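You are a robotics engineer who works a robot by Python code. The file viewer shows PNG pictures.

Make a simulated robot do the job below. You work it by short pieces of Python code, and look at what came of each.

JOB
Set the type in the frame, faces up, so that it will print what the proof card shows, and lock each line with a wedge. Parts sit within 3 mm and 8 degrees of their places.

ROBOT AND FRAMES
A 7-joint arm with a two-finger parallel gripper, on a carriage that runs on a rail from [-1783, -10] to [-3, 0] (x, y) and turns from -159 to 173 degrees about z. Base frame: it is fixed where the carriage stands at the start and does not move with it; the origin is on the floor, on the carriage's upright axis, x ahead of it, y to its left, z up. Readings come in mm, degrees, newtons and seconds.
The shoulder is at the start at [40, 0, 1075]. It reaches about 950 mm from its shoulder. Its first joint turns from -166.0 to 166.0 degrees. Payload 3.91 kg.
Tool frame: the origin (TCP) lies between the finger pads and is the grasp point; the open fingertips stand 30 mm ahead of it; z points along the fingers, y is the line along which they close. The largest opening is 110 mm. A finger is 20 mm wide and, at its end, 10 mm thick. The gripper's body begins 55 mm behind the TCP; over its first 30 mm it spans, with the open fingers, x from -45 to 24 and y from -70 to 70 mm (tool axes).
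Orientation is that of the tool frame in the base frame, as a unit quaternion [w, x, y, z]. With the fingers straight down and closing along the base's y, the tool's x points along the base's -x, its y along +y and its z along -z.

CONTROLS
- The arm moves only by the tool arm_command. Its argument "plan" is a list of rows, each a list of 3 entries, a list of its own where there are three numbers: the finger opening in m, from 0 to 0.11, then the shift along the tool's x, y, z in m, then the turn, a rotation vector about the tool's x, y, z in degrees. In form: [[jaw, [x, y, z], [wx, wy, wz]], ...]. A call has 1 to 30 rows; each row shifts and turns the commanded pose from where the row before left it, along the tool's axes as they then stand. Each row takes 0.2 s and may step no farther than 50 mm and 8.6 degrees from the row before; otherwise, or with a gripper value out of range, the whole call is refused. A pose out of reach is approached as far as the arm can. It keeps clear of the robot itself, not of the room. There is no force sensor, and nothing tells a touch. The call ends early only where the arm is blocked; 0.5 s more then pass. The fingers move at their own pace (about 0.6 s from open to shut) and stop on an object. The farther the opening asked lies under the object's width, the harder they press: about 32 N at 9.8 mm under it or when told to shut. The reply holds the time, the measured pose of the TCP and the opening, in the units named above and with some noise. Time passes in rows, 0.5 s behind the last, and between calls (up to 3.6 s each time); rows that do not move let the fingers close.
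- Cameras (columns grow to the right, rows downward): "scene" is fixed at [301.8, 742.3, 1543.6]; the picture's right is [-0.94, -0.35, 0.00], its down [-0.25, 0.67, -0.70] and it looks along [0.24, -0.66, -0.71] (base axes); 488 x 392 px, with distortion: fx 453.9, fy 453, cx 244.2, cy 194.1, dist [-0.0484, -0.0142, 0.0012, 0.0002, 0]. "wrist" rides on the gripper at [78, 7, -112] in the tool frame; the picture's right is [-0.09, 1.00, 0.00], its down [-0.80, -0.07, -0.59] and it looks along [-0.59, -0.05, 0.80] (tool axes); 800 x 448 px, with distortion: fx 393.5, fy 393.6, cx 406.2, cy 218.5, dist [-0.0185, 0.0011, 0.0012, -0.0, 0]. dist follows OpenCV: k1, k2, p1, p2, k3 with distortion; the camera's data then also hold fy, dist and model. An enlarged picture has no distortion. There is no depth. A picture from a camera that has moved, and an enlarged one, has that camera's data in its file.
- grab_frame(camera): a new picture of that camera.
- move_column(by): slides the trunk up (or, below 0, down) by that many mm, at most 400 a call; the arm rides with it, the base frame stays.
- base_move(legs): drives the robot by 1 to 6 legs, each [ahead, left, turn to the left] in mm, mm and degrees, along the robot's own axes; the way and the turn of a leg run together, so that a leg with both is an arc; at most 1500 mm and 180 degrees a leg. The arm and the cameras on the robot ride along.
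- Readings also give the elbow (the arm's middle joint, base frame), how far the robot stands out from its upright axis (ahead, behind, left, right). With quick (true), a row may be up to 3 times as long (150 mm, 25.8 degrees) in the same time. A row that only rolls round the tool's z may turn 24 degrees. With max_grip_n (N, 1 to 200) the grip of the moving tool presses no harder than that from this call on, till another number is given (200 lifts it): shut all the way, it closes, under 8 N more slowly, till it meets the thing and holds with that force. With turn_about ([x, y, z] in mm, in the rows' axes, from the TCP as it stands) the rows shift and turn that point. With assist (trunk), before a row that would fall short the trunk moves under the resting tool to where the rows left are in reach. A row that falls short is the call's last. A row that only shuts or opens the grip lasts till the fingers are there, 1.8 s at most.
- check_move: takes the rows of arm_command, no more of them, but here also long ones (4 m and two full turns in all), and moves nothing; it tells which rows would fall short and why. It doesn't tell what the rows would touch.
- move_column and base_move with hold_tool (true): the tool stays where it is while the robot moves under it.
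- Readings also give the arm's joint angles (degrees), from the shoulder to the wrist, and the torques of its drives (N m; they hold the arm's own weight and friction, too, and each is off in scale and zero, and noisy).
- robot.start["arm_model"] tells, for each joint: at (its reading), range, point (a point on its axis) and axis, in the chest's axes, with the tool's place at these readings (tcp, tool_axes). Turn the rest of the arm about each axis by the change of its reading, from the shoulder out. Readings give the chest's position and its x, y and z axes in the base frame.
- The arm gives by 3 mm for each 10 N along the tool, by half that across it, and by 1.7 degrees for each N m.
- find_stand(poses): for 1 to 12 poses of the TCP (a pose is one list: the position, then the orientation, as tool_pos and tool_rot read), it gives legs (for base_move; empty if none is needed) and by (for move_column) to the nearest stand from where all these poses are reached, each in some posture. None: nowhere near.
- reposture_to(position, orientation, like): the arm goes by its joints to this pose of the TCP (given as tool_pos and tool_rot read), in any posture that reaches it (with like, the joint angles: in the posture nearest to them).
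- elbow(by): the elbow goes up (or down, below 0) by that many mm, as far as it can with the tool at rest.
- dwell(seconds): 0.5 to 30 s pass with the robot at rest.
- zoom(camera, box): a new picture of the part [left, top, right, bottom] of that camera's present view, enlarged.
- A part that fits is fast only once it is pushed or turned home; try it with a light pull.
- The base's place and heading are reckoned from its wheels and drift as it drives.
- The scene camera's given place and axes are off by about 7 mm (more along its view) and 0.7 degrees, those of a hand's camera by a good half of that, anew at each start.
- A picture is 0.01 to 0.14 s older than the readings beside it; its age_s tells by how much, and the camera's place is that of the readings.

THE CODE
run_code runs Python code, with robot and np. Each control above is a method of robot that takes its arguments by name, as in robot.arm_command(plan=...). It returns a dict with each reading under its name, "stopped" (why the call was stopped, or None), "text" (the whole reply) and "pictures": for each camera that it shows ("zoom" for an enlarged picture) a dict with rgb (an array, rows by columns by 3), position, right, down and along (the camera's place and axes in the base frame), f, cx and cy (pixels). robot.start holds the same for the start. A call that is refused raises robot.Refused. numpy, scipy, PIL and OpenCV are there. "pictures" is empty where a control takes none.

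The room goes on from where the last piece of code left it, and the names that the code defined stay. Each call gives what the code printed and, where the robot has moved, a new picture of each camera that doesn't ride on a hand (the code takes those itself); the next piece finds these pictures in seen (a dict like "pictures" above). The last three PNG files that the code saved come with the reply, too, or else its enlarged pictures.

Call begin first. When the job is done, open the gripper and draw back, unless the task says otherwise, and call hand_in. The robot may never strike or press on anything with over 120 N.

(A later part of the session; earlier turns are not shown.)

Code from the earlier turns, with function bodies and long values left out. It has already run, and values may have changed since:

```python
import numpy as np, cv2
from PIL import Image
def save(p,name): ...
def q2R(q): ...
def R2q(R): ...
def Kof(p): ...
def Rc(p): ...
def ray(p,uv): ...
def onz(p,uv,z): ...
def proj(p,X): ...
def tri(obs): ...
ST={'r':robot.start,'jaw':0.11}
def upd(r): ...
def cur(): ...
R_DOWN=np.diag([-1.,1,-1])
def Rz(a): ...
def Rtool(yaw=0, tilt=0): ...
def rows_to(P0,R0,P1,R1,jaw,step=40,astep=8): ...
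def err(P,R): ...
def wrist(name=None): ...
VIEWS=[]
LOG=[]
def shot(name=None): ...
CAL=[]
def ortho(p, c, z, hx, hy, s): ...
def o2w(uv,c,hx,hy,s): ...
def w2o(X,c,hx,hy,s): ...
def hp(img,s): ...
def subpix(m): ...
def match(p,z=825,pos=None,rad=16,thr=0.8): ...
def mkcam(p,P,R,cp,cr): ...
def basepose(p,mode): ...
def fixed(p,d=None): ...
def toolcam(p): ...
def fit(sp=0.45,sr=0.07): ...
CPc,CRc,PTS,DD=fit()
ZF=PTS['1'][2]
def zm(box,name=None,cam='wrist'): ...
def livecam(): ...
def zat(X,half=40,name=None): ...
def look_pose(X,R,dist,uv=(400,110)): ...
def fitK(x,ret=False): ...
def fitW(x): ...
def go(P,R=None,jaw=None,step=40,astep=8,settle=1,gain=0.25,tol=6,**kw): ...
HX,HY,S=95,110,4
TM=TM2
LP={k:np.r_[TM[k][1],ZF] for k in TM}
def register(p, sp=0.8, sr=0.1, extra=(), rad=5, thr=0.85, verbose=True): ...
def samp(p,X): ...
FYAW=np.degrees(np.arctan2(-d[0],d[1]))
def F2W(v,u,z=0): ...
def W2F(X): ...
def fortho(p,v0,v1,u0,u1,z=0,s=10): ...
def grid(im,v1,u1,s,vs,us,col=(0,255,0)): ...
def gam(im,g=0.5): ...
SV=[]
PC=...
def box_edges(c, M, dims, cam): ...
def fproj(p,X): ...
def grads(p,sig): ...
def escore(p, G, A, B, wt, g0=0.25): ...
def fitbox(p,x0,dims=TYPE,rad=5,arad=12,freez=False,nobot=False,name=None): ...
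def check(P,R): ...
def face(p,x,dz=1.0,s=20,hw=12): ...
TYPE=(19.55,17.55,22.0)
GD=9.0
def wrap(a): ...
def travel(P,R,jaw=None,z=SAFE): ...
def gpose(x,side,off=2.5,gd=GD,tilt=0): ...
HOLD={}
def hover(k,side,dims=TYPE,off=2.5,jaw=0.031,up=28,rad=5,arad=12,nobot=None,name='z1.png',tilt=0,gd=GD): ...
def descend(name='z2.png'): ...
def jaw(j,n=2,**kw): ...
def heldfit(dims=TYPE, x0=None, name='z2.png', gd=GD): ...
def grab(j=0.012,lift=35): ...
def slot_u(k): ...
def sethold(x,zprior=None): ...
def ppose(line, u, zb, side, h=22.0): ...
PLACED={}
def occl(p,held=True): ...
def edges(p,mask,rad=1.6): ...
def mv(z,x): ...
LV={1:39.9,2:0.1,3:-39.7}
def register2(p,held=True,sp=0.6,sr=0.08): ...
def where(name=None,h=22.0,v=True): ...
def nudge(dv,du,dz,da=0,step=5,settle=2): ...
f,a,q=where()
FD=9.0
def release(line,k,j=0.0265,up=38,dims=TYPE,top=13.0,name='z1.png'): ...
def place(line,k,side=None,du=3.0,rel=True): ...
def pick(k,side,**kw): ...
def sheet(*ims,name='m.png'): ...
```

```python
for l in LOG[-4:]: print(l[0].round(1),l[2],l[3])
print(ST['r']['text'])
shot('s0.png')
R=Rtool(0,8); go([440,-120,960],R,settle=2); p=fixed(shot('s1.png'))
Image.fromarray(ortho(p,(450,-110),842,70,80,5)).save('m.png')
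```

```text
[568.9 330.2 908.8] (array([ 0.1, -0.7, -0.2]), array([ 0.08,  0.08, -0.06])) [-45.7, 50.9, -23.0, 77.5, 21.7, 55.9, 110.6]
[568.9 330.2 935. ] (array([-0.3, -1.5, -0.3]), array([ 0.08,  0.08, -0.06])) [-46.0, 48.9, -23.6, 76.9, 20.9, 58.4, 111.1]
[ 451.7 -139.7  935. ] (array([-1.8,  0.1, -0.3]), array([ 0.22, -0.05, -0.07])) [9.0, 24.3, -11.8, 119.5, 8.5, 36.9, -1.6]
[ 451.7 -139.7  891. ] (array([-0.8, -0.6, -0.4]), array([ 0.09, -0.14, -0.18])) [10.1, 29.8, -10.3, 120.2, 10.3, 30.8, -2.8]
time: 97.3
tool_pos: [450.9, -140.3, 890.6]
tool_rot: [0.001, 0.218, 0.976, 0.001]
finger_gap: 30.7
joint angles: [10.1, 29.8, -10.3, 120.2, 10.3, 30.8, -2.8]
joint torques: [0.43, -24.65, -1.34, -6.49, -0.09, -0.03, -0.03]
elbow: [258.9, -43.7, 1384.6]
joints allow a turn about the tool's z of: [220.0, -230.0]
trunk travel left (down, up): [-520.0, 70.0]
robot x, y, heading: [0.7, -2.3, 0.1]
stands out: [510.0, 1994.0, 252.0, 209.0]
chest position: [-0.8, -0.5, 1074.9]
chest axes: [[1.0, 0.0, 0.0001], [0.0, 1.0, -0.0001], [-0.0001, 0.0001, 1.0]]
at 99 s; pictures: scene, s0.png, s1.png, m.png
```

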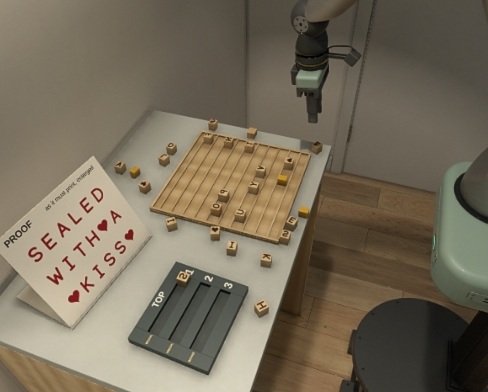

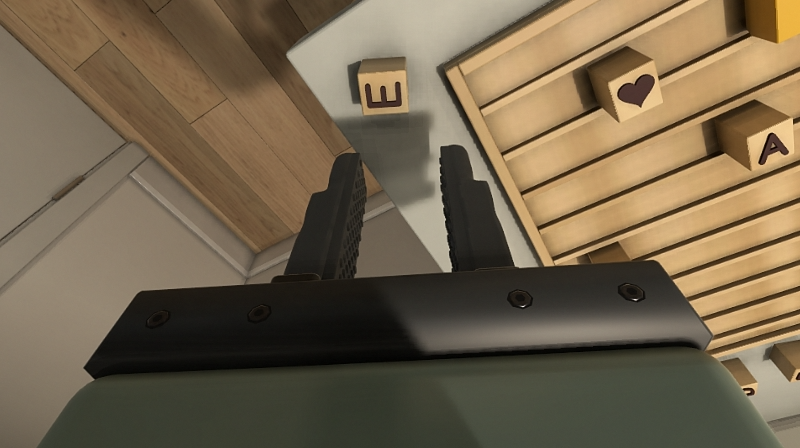

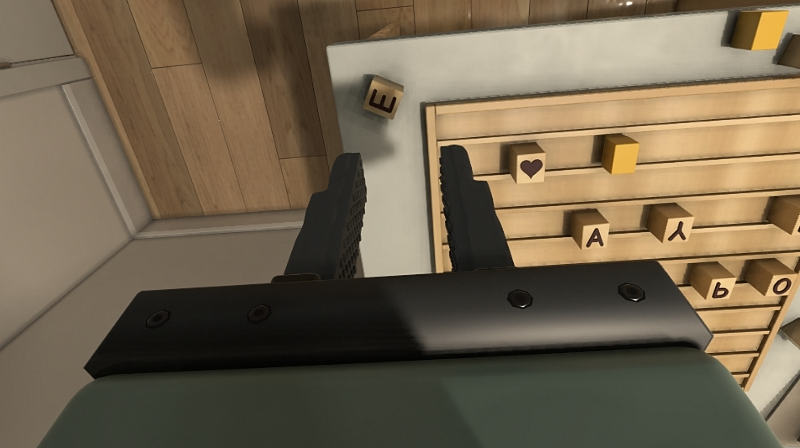

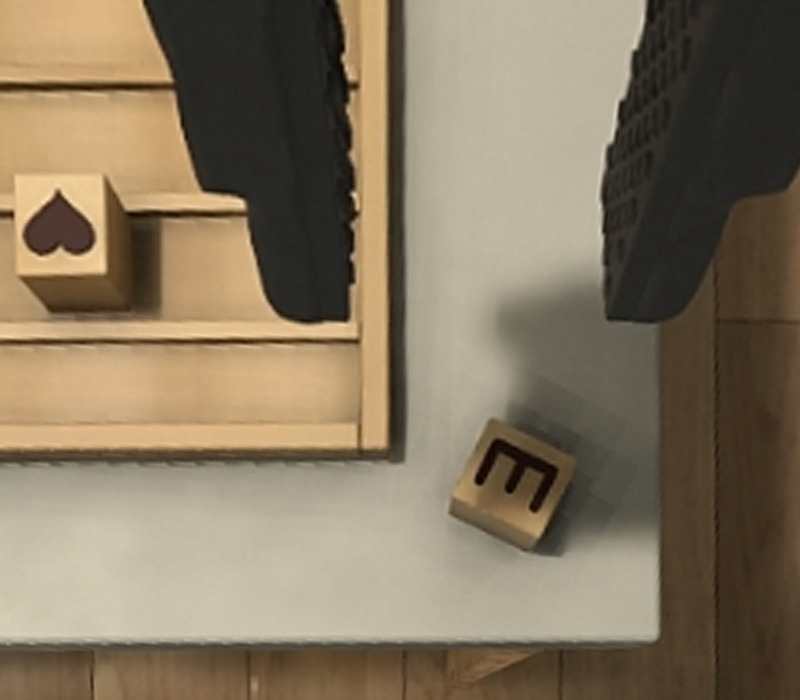

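```python
def pick(k,side,**kw):
    x,s=hover(k,side,**kw); assert s>0.35,'piece not found'
    z=descend(None); h=HOLD
    x2,s2,im=fitbox(z,x,h['dims'],3,3,nobot=True); print(' at grasp',(x2-x).round(1),round(s2,2))
    if s2<0.35 or np.linalg.norm((x2-x)[:2])>2.2:
        Image.fromarray(im).save('z2.png'); raise RuntimeError('piece not between the fingers')
    grab(); assert 17<ST['r']['finger_gap']<21
    if h['tilt']==0:
        x,s=heldfit(HOLD['dims'],gd=h['gd']); print(s); sethold(x)
PC['E1']=(424.8,-133.4,842,64)
pick('E1',-1)
```

```text
E1 fit [ 424.65 -132.8   842.     63.4 ] 0.58 shift [-0.1  0.6  0.  -0.6] [10.5, 27.0, -9.9, 125.5, 9.9, 28.4, -2.2]
down (array([-0.2, -0.4,  0.3]), array([0.25, 0.06, 0.14]))
 at grasp [-0.5 -0.4  0.  -0.1] 0.61
gap 19.3 19.3
0.6026615197591944
held [  3.05  -0.14 -21.53] 90.2
at 105 s; pictures: scene, z1.png, z2.png
```

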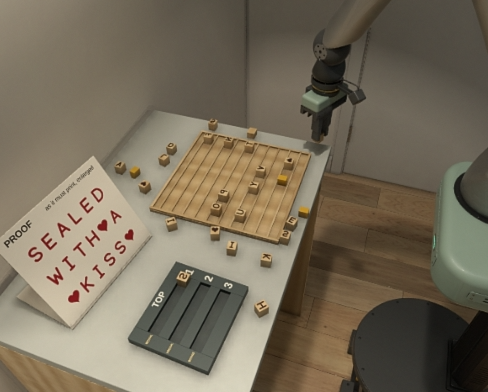

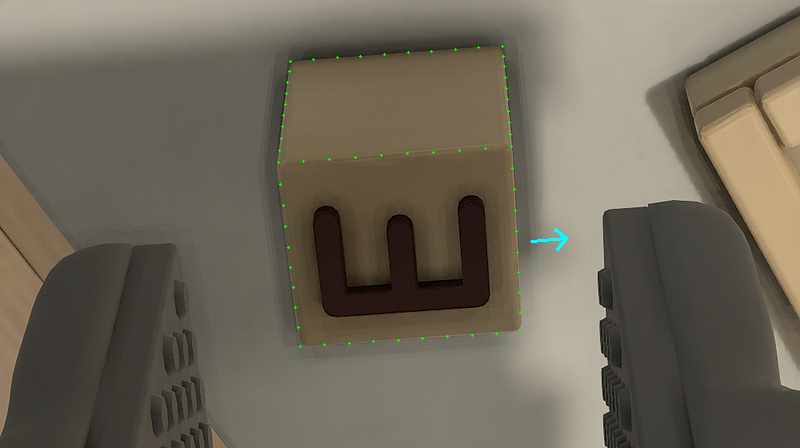

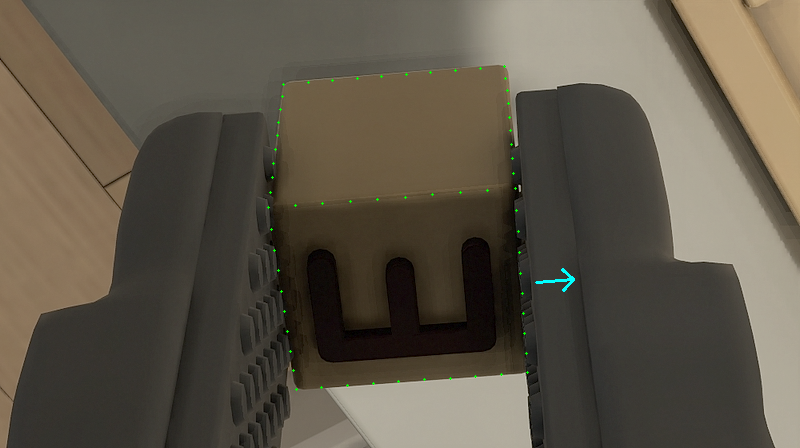

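```python
place(1,1)
```

```text
foot [39.88 30.28 22.88] yaw 0.03 reg [-0.25  0.16  0.44  0.    0.01  0.1 ] (['3', 'TOP'], 76, np.float64(0.83)) tq -35.36 -9.4
 foot [40.03 30.18  2.02] yaw 0.06 reg [0.21 0.38 0.79 0.01 0.01 0.15] (['3', 'TOP'], 74, np.float64(0.9)) tq -34.82 -9.73
 foot [39.97 30.14 -3.03] yaw -0.0 reg [-0.34  0.41  0.34  0.1   0.    0.1 ] (['3', 'TOP'], 69, np.float64(0.87)) tq -35.83 -9.36
 foot [39.86 27.88 -7.79] yaw -0.04 reg [-0.49 -0.32  0.42  0.12  0.02  0.07] (['3', 'TOP'], 67, np.float64(0.8)) tq -35.52 -9.06
 foot [39.82 27.88 -7.78] yaw -0.04 reg [-0.51 -0.17  0.39  0.12  0.03  0.07] (['3', 'TOP'], 67, np.float64(0.81)) tq -35.46 -9.29
 foot [40.14 27.29 -9.15] yaw -0.03 reg [-0.26 -0.01  1.    0.11  0.01  0.07] (['3', 'TOP'], 67, np.float64(0.92)) tq -34.67 -9.33
placed E1 (1, 1) dv 0.40 du 0.07 yaw -0.2 score 0.77
at 118 s; pictures: scene, z3.png
```

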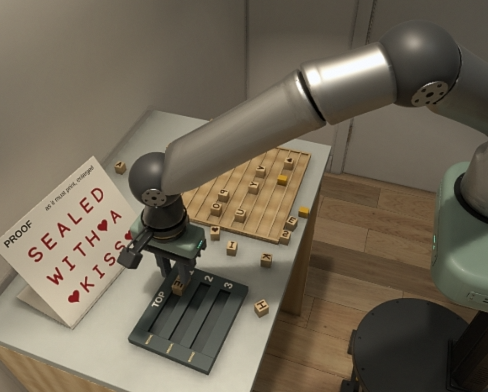

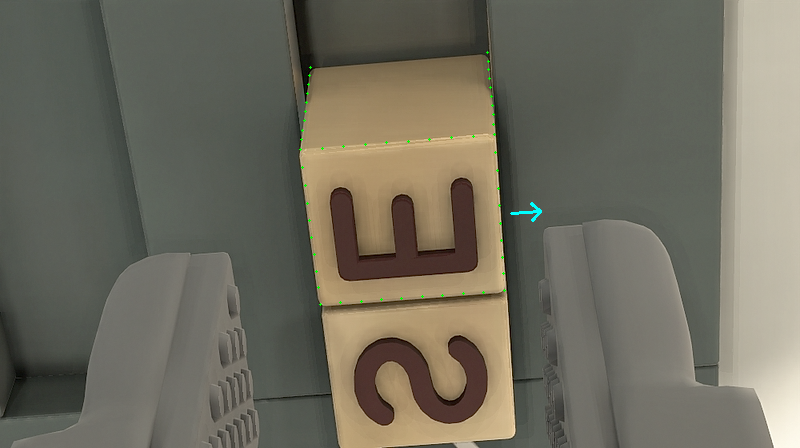

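```python
pick('A1',-1); place(1,2); sheet(HOLD['im'],HOLD['im2'],HOLD['im3'])
import os
for f in('z1.png','z2.png','z3.png'): os.remove(f)
```

```text
A1 fit [525.6   4.  850.  182.4] 0.65 shift [-0.9 -0.4  0.   0.4] [13.5, 34.8, 17.3, 109.7, -16.0, 37.8, -78.4]
down (array([ 0.5, -0.8, -0.3]), array([-0.16, -0.  ,  0.03]))
 at grasp [ 0.4 -0.3  0.  -0.2] 0.65
gap 19.1 19.1
0.5908758737252745
held [  3.18  -0.2  -21.45] 89.6
 foot [40.06 48.45 22.45] yaw 0.43 reg [-0.13  0.16  0.46 -0.05 -0.01  0.2 ] (['3', 'TOP'], 80, np.float64(0.81)) tq -36.11 -9.48
 foot [39.71 49.32  1.95] yaw -0.13 reg [-0.24 -0.08  0.06  0.07 -0.    0.15] (['3', 'TOP'], 73, np.float64(0.71)) tq -36.78 -9.51
 foot [40.1  48.34 -2.05] yaw -0.12 reg [ 0.   -0.41  0.63  0.06 -0.01  0.15] (['3', 'TOP'], 73, np.float64(0.8)) tq -35.6 -9.91
 foot [39.97 46.11 -8.32] yaw -0.08 reg [-0.93  0.09  0.67  0.05  0.04  0.19] (['3', 'TOP'], 71, np.float64(0.79)) tq -35.31 -9.53
 foot [39.24 45.68 -8.39] yaw -0.1 reg [-0.63  0.1   0.45  0.06  0.02  0.18] (['3', 'TOP'], 71, np.float64(0.77)) tq -35.8 -9.39
 foot [39.23 45.68 -8.41] yaw -0.09 reg [-0.63  0.08  0.7   0.06  0.02  0.18] (['3', 'TOP'], 71, np.float64(0.78)) tq -35.79 -9.07
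placed A1 (1, 2) dv -0.39 du 0.73 yaw 0.4 score 0.79
at 145 s; pictures: scene, m.png
```

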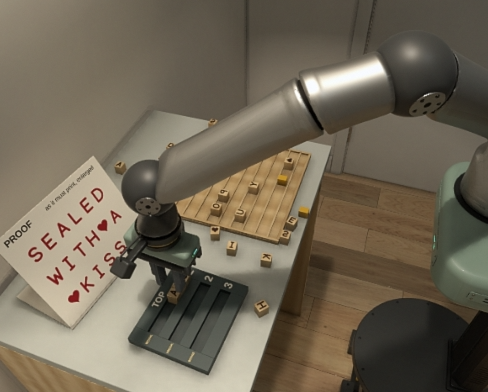

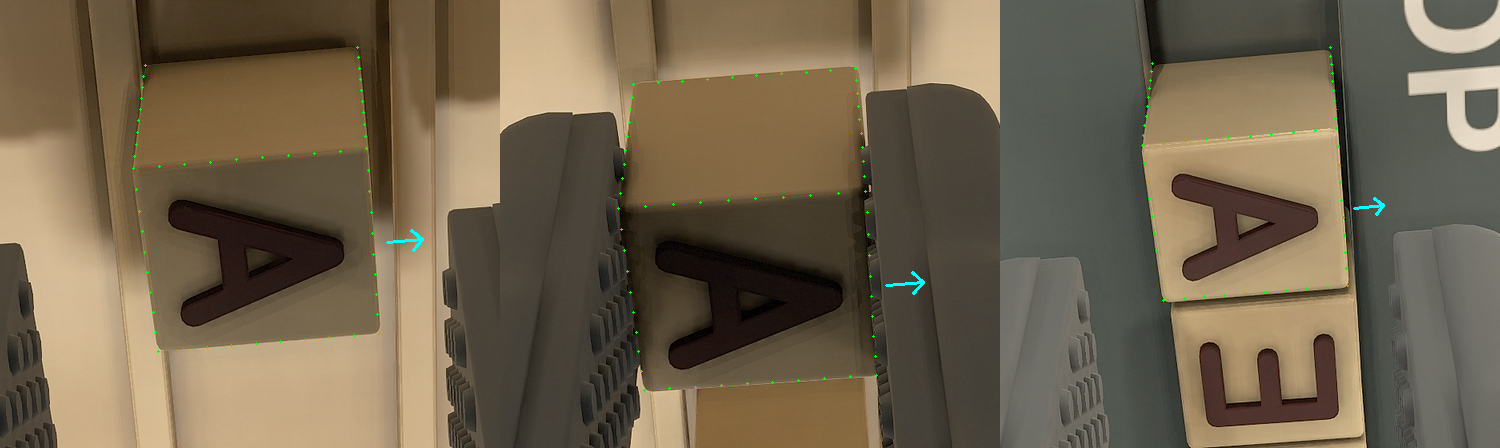

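```python
def tidy():
    sheet(HOLD['im'],HOLD['im2'],HOLD['im3'])
    for f in('z1.png','z2.png','z3.png'):
        if os.path.exists(f): os.remove(f)
pick('L',-1); place(1,3); tidy()
```

```text
L fit [760.55  31.45 842.    75.75] 0.6 shift [-2.2  1.1  0.  -2.2] [-4.1, 68.9, -5.1, 40.3, 5.3, 71.1, 12.7]
down (array([ 0.2, -0.2, -1.1]), array([-0.26, -0.2 ,  0.11]))
 at grasp [0.5 0.1 0.  0.5] 0.54
gap 19.4 19.4
0.6162350049025286
held [  3.52  -0.27 -21.25] 90.6
 foot [39.95 67.31 21.37] yaw 0.35 reg [-0.56  0.22  0.54  0.06  0.03  0.13] (['3'], 74, np.float64(0.55)) tq -36.63 -9.61
 foot [39.92 66.49  2.36] yaw 0.32 reg [-0.58  0.02 -0.05  0.05 -0.01  0.11] ([], 64, np.float64(0.55)) tq -36.78 -9.55
 foot [39.84 67.04 -2.6 ] yaw 0.3 reg [ 0.06 -0.    0.34  0.05 -0.02  0.08] ([], 62, np.float64(0.54)) tq -36.7 -9.25
 foot [39.91 64.01 -8.42] yaw 0.31 reg [-0.28  0.01  0.48  0.04 -0.    0.09] ([], 64, np.float64(0.52)) tq -36.16 -9.56
 foot [39.8  63.79 -8.51] yaw 0.33 reg [-0.32  0.02  0.48  0.05  0.    0.11] ([], 64, np.float64(0.53)) tq -36.7 -9.39
 foot [39.8  63.79 -8.49] yaw 0.33 reg [-0.34  0.02  0.7   0.05 -0.    0.12] ([], 66, np.float64(0.55)) tq -36.49 -9.39
placed L (1, 3) dv -0.47 du 1.38 yaw 0.0 score 0.79
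at 166 s; pictures: scene, m.png
```

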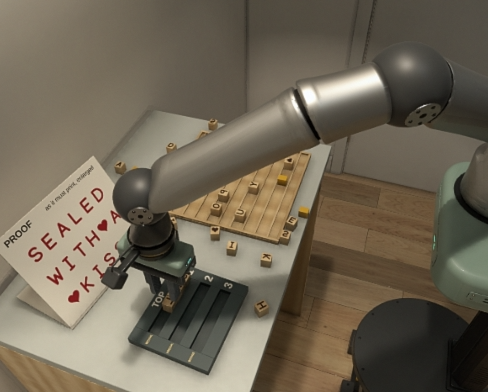

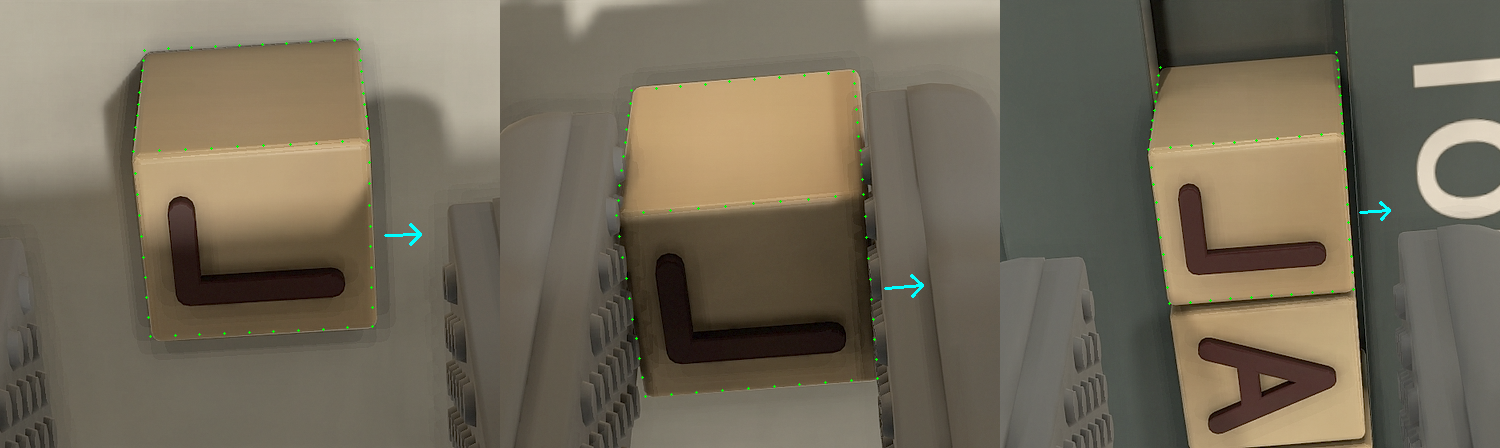

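```python
def inspect(name='m.png',jawopen=0.11):
    R=Rtool(0,16); P=look_pose(F2W(0,62,0),R,250,(406,125))
    travel(P,R,jawopen,z=P[2]); p=fixed(shot()); q,x,info=register2(p,held=False); print(x.round(2),info)
    z=mv(zat(F2W(0,62,6),115),x); HOLD['insp']=z
    for (l,k),nm in sorted(PLACED.items()):
        w=k==6; X=F2W(LV[l],slot_u(k),11 if w else 13)
        xx,s,im=fitbox(z,np.r_[X,FYAW],(19.6,14.6,0.01) if w else (19.55,17.55,0.01),rad=2.5,arad=3,nobot=True); f=W2F(xx[:3])
        print((l,k),nm,'dv %.2f du %.2f yaw %.1f score %.2f'%(f[0]-LV[l],f[1]-slot_u(k),xx[3]-FYAW,s))
    Image.fromarray(gam(fortho(z,-62,82,-26,150,13,7),0.8)).save(name)
inspect()
```

```text
[ 0.31  0.22 -0.16 -0.06 -0.03  0.03] (['1', '2', '3', 'TOP', 'w2', 'w3'], 108, np.float64(0.97))
(1, 0) S2 dv 0.31 du -0.18 yaw -0.6 score 0.71
(1, 1) E1 dv 0.29 du 0.11 yaw -0.0 score 0.68
(1, 2) A1 dv -0.53 du 0.62 yaw 1.1 score 0.66
(1, 3) L dv -0.46 du 1.23 yaw 0.8 score 0.73
at 170 s; pictures: scene, m.png
```

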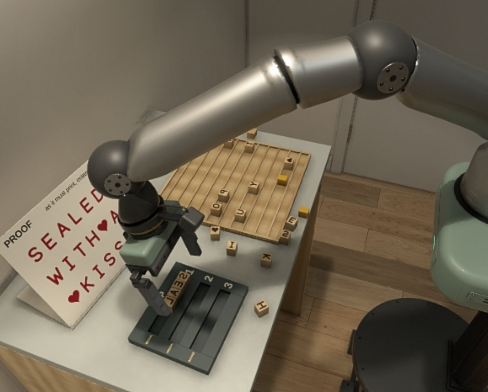

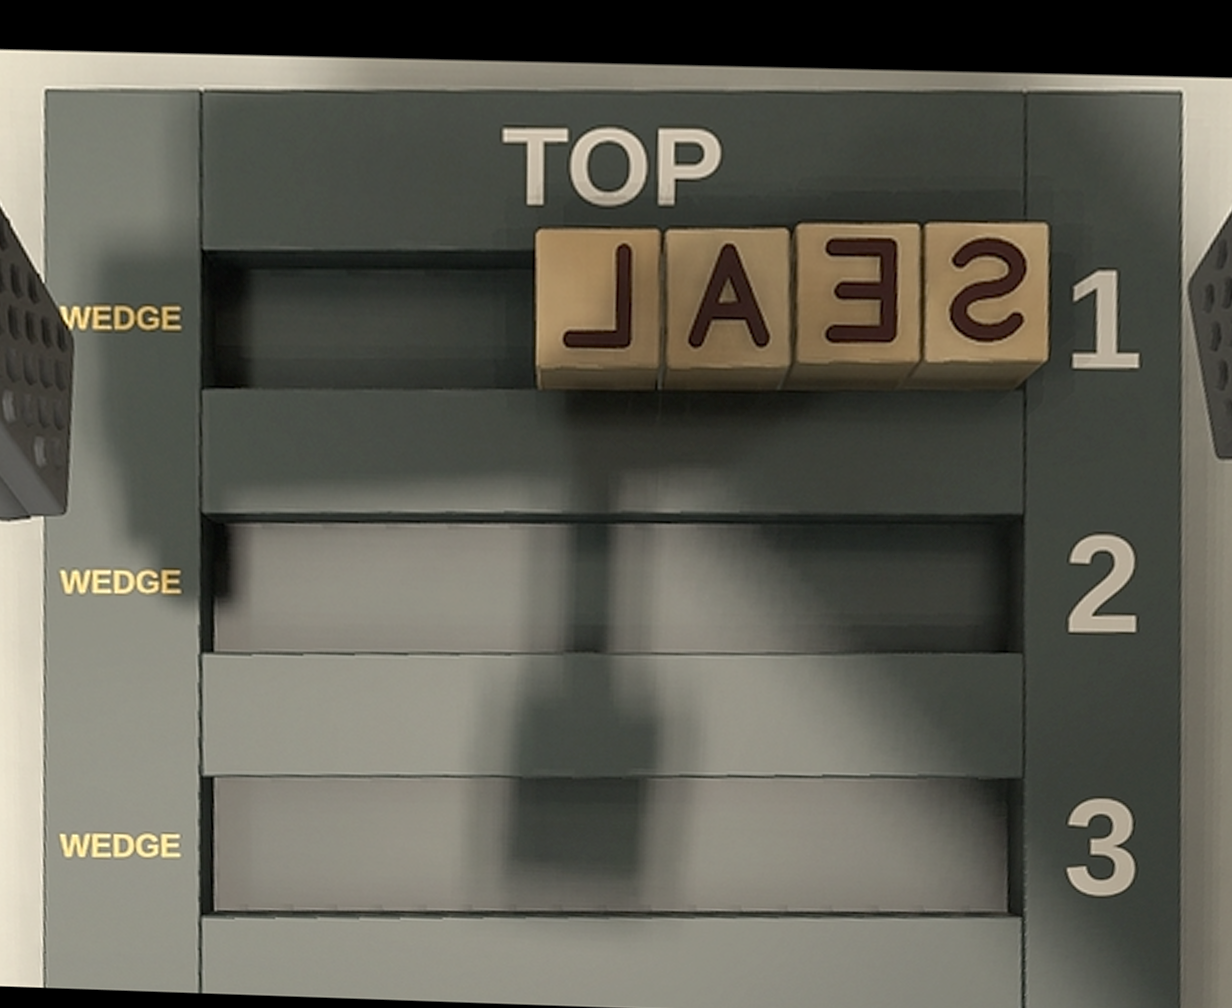

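```python
# single-letter templates, for when the word TOP is partly hidden
t,X,hw,hh=TM['TOP']; 
for nm,du_ in (('T',11),('O',0),('P',-11)):
    cu=int(round(hw*S-du_*S)); w=6
    TM[nm]=(t[:,cu-w*S:cu+w*S+1].copy(),X+[0,(hw*S-cu)/S],w,hh); LP[nm]=np.r_[TM[nm][1],ZF]
TMTOP=TM.pop('TOP')
def place(line,k,side=None,du=3.2,rel=True,over=0.2):
    side=HOLD['side'] if side is None else side
    u=slot_u(k); P,R=ppose(line,u+du,22,side); travel(P,R)
    f,a,q=where(v=False); assert abs(f[0]-LV[line])<3 and abs(f[1]-u-du)<3
    nudge(LV[line]-f[0],u+du-f[1],2.6-f[2],-a if abs(a)>0.5 else 0,step=8)
    for i in range(4):
        f,a,q=where()
        if abs(f[0]-LV[line])<0.3 and f[1]>u+du-1.0: break
        nudge(0.9*(LV[line]-f[0]),u+du-f[1] if f[1]<u+du-.8 else 0,0)
    nudge(0,0,-2.5-f[2],step=3); f,a,q=where(v=False)
    if f[2]>-1.3:
        nudge(0,0,5); raise RuntimeError('did not enter')
    nudge(0,0,-8.0-f[2],step=4); f,a,q=where(v=False)
    assert f[2]<-6.8,f
    nudge(0,u-over-f[1],-8.4-f[2],step=2); f,a,q=where()
    d=u-over-f[1]
    nudge(0,d if abs(d)>0.4 else 0,-FD-0.3-f[2]); f,a,q=where()
    if rel: release(line,k,name='z3.png')
hover('E2',-1,jaw=0.029); shot('s0.png')
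```

```text
E2 fit [418.45 127.1  842.    75.8 ] 0.62 shift [-0.8 -0.1  0.  -6.2] [-24.4, 26.4, -6.3, 126.9, 5.7, 27.2, 21.9]
at 173 s; pictures: scene, z1.png, s0.png
```

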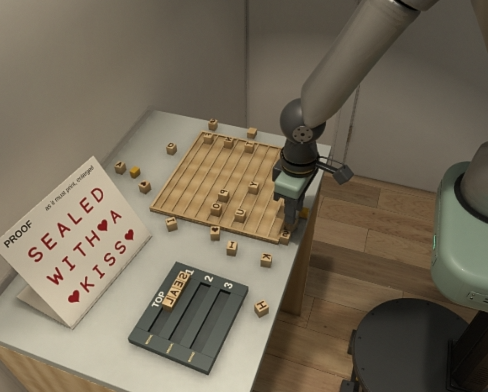

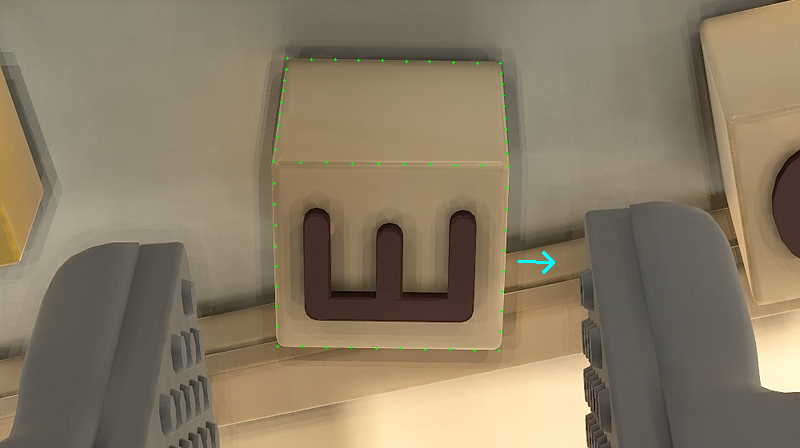

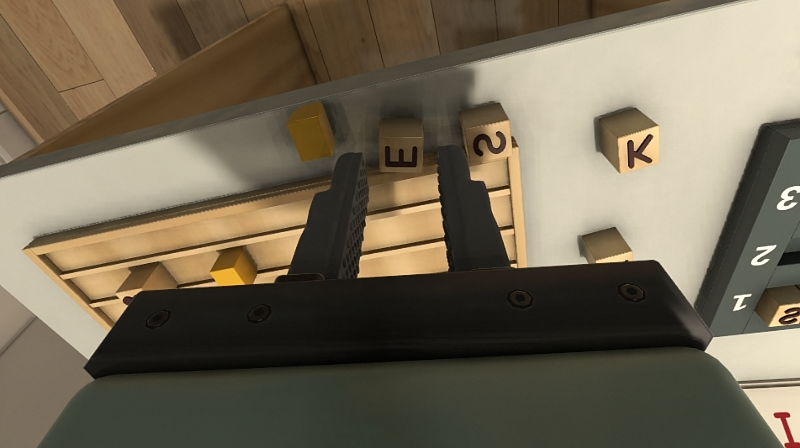

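```python
pA=fixed(VIEWS[-1])
# rim seen from two survey views, rectified at trial heights
ims=[]
for z in (830,833,836):
    ims.append(np.vstack([ortho(SV[0],(440,170),z,22,35,7),ortho(fixed(VIEWS[-1]),(440,170),z,22,35,7),ortho(fixed(CAL[6]),(440,170),z,22,35,7)]))
im=np.hstack(ims).copy()
for j in range(3):
    for x in (430,435): im[int(j*308+(462-x)*7),::5]=(0,255,0)
Image.fromarray(im).save('m.png')
```

```text
at 173 s; pictures: m.png
```

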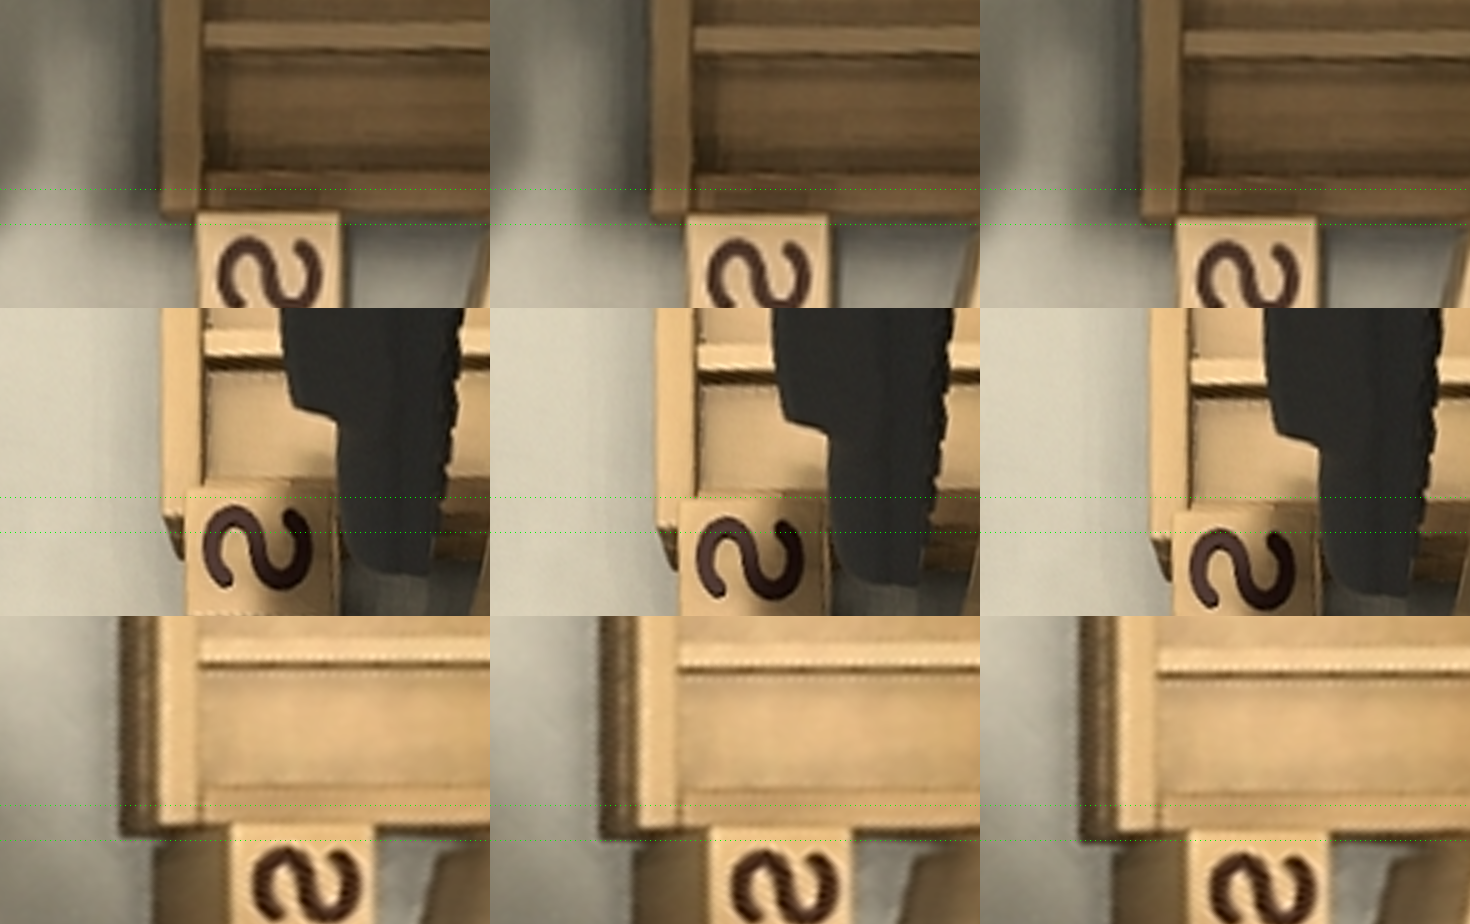

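```python
pick('E2',-1,jaw=0.026,off=3.3,gd=8.0); place(1,4,over=0.4); tidy()
```

```text
E2 fit [419.1 127.5 842.   75.6] 0.63 shift [ 0.6  0.4  0.  -0.2] [-25.4, 25.9, -7.4, 127.3, 6.6, 27.4, 26.9]
down (array([-1.2,  1.1,  0.4]), array([-0.21,  0.14,  0.04]))
 at grasp [-0.7 -0.2  0.   0. ] 0.57
gap 18.9 18.9
0.5221092367531239
held [  3.38   0.59 -21.93] 90.0
 foot [39.72 84.89  2.  ] yaw 0.25 reg [-0.43  0.02  0.53  0.04  0.02  0.09] ([], 51, np.float64(0.48)) tq -37.74 -9.52
 foot [39.88 82.27 -7.96] yaw 0.26 reg [-0.07  0.    0.59  0.05 -0.    0.11] ([], 52, np.float64(0.5)) tq -36.1 -9.94
 foot [40.16 81.02 -8.2 ] yaw 0.25 reg [-0.17  0.01  0.99  0.03  0.01  0.07] ([], 54, np.float64(0.5)) tq -33.15 -8.15
placed E2 (1, 4) dv -0.09 du -0.10 yaw -0.9 score 0.80
at 191 s; pictures: scene, m.png
```

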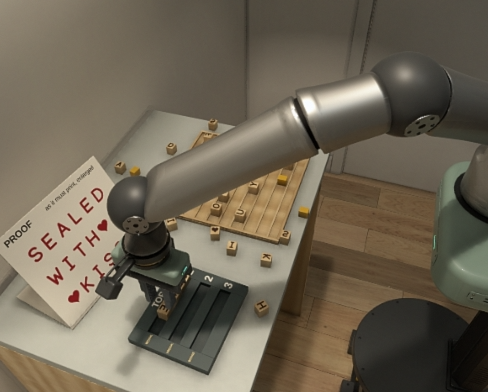

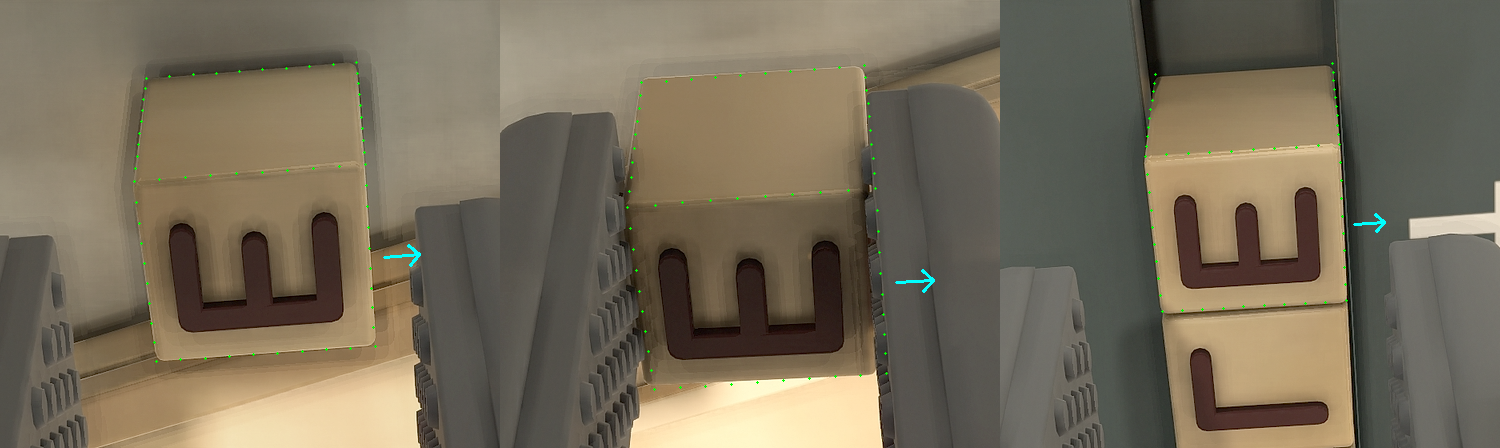

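```python
def heldfit(dims=TYPE,x0=None,name='z2.png',gd=GD):
    X=ST['P']+ST['R']@np.array([0,0,27.]); z=zat(X,45); q=mkcam(z,np.zeros(3),R_DOWN,CPc,CRc)
    E=box_edges(np.array([0,0,-30+gd]),Rz(90),dims,q['position'])
    if dims!=TYPE: E=[e for e in E if e[2]!='bot']
    A=np.array([e[0] for e in E])@Rz(90).T;B=np.array([e[1] for e in E])@Rz(90).T
    wt=np.array([1. if abs(a[1]-b[1])>5 else .3 for a,b in zip(A,B)])
    X=np.stack(np.meshgrid(np.arange(-8,8,.05),[-.35,-.17,0.],np.arange(-1.5,1.51,.25)-30+gd,indexing='ij'),-1).reshape(-1,3)
    s=escore(q,grads(q,2.4),A+X[:,None],B+X[:,None],wt,g0=.12); x=X[np.argmax(s)]
    im=gam(q['rgb'],0.7).copy()
    for a,b in zip(A,B):
        for u in fproj(q,np.linspace(a+x,b+x,10)): cv2.circle(im,tuple(np.round(u).astype(int).tolist()),1,(0,255,0),-1)
    HOLD['im2']=im
    if name: Image.fromarray(im).save(name)
    return np.r_[x[0],-0.17,x[2],90],float(s.max())
PC['D']=(762.5,-11.5,842,85)
pick('D',-1); assert 1<HOLD['c'][0]<5; place(1,5,over=0.3); tidy()
```

```text
D fit [762.95 -12.2  842.    84.05] 0.6 shift [ 0.5 -0.7  0.  -1. ] [-1.0, 68.5, -5.7, 41.1, 5.6, 70.6, 2.3]
down (array([-0.3, -0.2, -0.2]), array([-0.01, -0.23, -0.01]))
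 at grasp [-0.1 -0.4  0.  -0.4] 0.52
gap 19.0 19.0
0.7800499982950513
held [  2.95  -0.13 -21.35] 90.0
 foot [ 39.71 102.84   3.82] yaw 0.17 reg [ 0.28 -0.18  1.16  0.05  0.05  0.1 ] (['w1'], 40, np.float64(1.09)) tq -37.93 -9.65
 foot [39.73 99.07 -8.78] yaw 0.25 reg [-0.9   0.03  0.63  0.06  0.05  0.09] ([], 40, np.float64(0.33)) tq -37.34 -10.29
 foot [39.8  99.08 -8.78] yaw 0.19 reg [-0.87  0.03  0.74  0.05  0.05  0.09] ([], 37, np.float64(0.37)) tq -37.63 -10.0
placed D (1, 5) dv 0.28 du -0.64 yaw 0.2 score 0.80
at 212 s; pictures: scene, m.png
```

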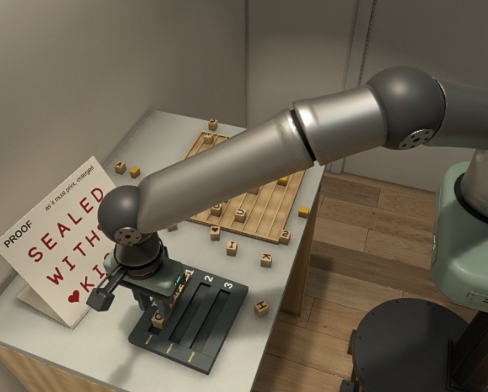

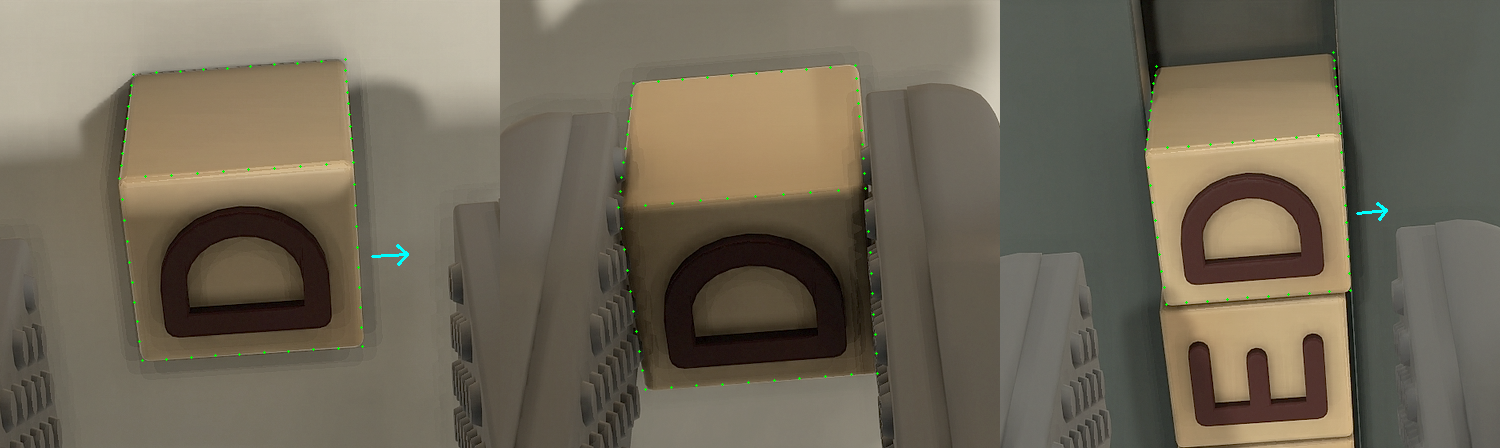

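```python
PC['H2']=(558.8,203.2,842,-75)
hover('H2',+1,jaw=0.028,gd=7.5)
c=zm([0,140,170,340],None,'scene')
# the proof card, rectified
src=np.float32([(0,205),(202,32),(315,186),(160,368)]); dst=np.float32([(0,0),(750,0),(750,600),(0,600)])
Image.fromarray(cv2.warpPerspective(c['rgb'],cv2.getPerspectiveTransform(src,dst),(750,600))).save('m.png')
```

```text
H2 fit [558.85 203.25 842.   -72.75] 0.61 shift [0.  0.1 0.  2.2] [-21.1, 42.1, 0.4, 93.9, -0.5, 44.1, 7.0]
at 217 s; pictures: scene, z1.png, m.png
```

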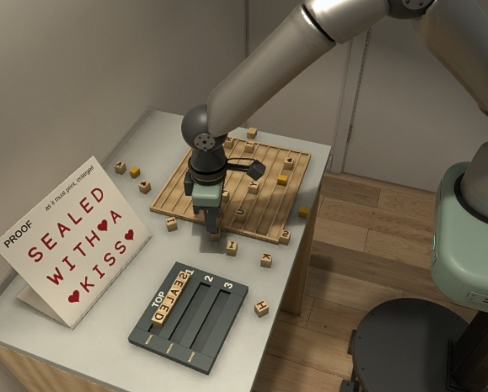

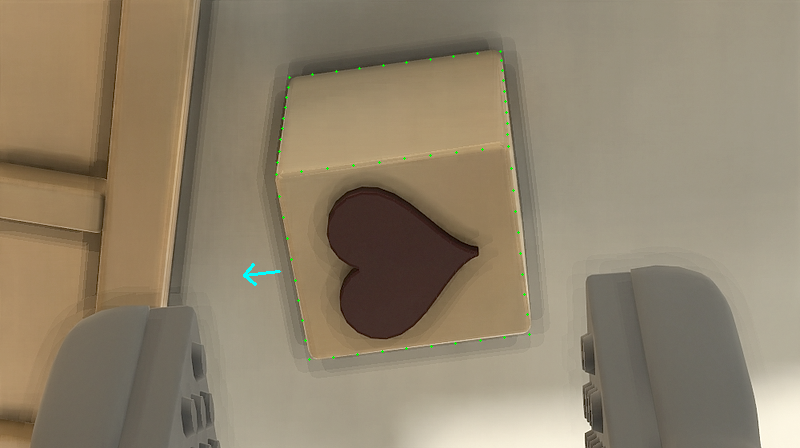

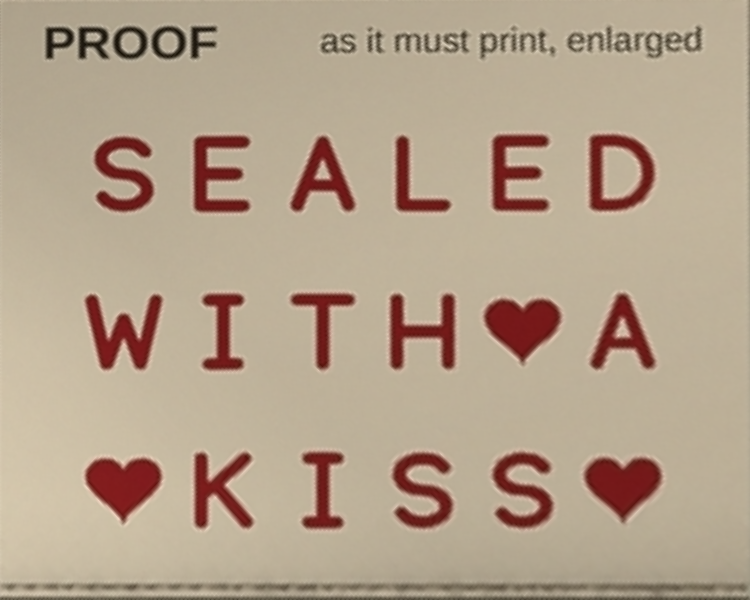

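```python
pick('H2',+1,jaw=0.028,gd=7.5); assert 1<-HOLD['c'][0]<5; place(3,0,over=0.0); tidy()
```

```text
H2 fit [558.75 203.75 842.   -72.4 ] 0.59 shift [-0.1  0.5  0.   0.3] [-20.7, 42.1, 1.0, 93.9, -1.1, 44.1, 5.1]
down (array([ 0.1, -0.2,  1.6]), array([ 0.05, -0.34, -0.22]))
 at grasp [0.3 0.6 0.  0.2] 0.53
gap 19.0 19.0
0.7466712873280477
held [ -2.34  -0.16 -22.59] 90.0
 foot [-39.39  12.85   2.79] yaw -0.06 reg [-0.63 -0.48  0.65 -0.02 -0.21 -0.  ] (['1', '2', '3', 'O', 'P'], 24, np.float64(0.66)) tq -31.97 -8.75
 foot [-39.38  12.9    2.89] yaw -0.06 reg [-0.55 -0.44  0.65 -0.02 -0.22 -0.01] (['1', '2', '3', 'O', 'P'], 24, np.float64(0.63)) tq -31.23 -8.64
 foot [-39.38  12.85   2.87] yaw -0.06 reg [-0.43 -0.46  0.66 -0.02 -0.21 -0.01] (['1', '2', '3', 'O', 'P'], 24, np.float64(0.65)) tq -31.02 -8.85
 foot [-39.38  12.89   2.86] yaw -0.06 reg [-0.37 -0.45  0.65 -0.02 -0.22 -0.01] (['1', '2', '3', 'O', 'P'], 24, np.float64(0.63)) tq -31.41 -8.65
 foot [-39.7    9.33  -8.8 ] yaw -0.06 reg [-0.38 -0.38  0.45 -0.02 -0.25 -0.03] (['1', '2', '3', 'O', 'P'], 18, np.float64(0.72)) tq -30.91 -8.58
 foot [-39.74   9.36  -8.82] yaw -0.06 reg [-0.39 -0.37  0.6  -0.02 -0.26 -0.04] (['1', '2', '3', 'O', 'P'], 18, np.float64(0.7)) tq -31.32 -8.49
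placed H2 (3, 0) dv -0.20 du 0.09 yaw -0.2 score 0.74
at 237 s; pictures: scene, m.png
```

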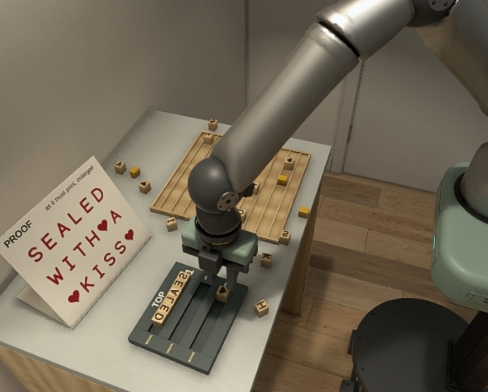

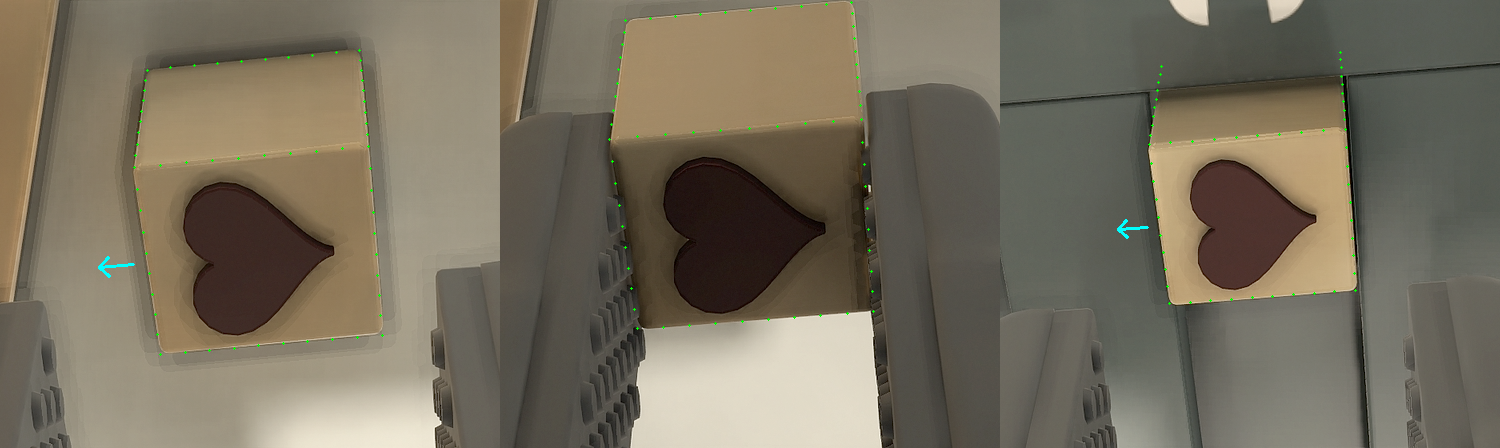

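```python
PC['K']=(440.3,233.7,842,7.8)
def do(k,side,line,slot,over=0.1,**kw):
    pick(k,side,**kw); assert 0.8<-side*HOLD['c'][0]<5.5,HOLD['c']; place(line,slot,over=over); tidy()
do('K',+1,3,1); os.rename('m.png','m1.png')
PC['I1']=(512,228,842,-83)
do('I1',+1,3,2)
```

```text
K fit [439.4  233.65 842.     6.7 ] 0.58 shift [-0.9 -0.1  0.  -1.1] [-15.6, 33.5, 18.5, 114.5, -18.4, 34.7, -51.6]
down (array([-0.2, -1.4, -0.5]), array([ 0.1 , -0.24, -0.05]))
 at grasp [ 0.6 -1.1  0.   0.2] 0.56
gap 19.0 19.0
0.7304452946284862
held [ -2.    -0.18 -20.91] 90.0
 foot [-39.4   30.54   2.78] yaw 0.05 reg [ 0.09  0.22  0.21 -0.05 -0.2   0.03] (['1', '2', '3', 'O', 'P'], 32, np.float64(0.61)) tq -31.19 -9.37
 foot [-40.01  26.7   -8.81] yaw 0.06 reg [-0.42 -0.06  0.44 -0.06 -0.2   0.04] (['1', '2', '3', 'O', 'P'], 26, np.float64(0.71)) tq -31.5 -8.91
 foot [-39.43  28.09  -8.74] yaw 0.04 reg [-0.33  0.66  0.56 -0.04 -0.18  0.01] (['1', '2', '3', 'O', 'P'], 27, np.float64(0.68)) tq -32.25 -8.33
placed K (3, 1) dv -0.04 du 0.75 yaw -0.8 score 0.74
I1 fit [513.1  228.55 842.   -83.  ] 0.58 shift [1.1 0.6 0.  0. ] [-26.3, 38.5, -0.9, 101.4, 1.1, 40.3, 18.0]
down (array([-0.9,  0.5, -0.8]), array([ 0.21,  0.24, -0.23]))
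 at grasp [-0.3  0.2  0.   0.3] 0.53
gap 19.3 19.3
0.7785792480021929
held [ -2.02  -0.12 -21.44] 90.0
 foot [-39.85  48.94   2.73] yaw 0.13 reg [ 0.01 -0.11  0.32 -0.06 -0.04  0.15] (['T', 'O', 'P'], 36, np.float64(0.43)) tq -33.05 -8.48
 foot [-39.29  44.54  -8.79] yaw 0.06 reg [-0.14 -0.19  1.   -0.02 -0.14  0.06] (['1', 'O', 'P'], 30, np.float64(0.61)) tq -32.87 -8.2
 foot [-39.69  45.2   -9.28] yaw 0.08 reg [-0.07 -0.03  0.75 -0.02 -0.15  0.08] (['1', 'O', 'P'], 31, np.float64(0.64)) tq -32.95 -8.32
placed I1 (3, 2) dv 0.06 du -0.25 yaw -0.4 score 0.75
at 274 s; pictures: scene, m1.png, m.png
```

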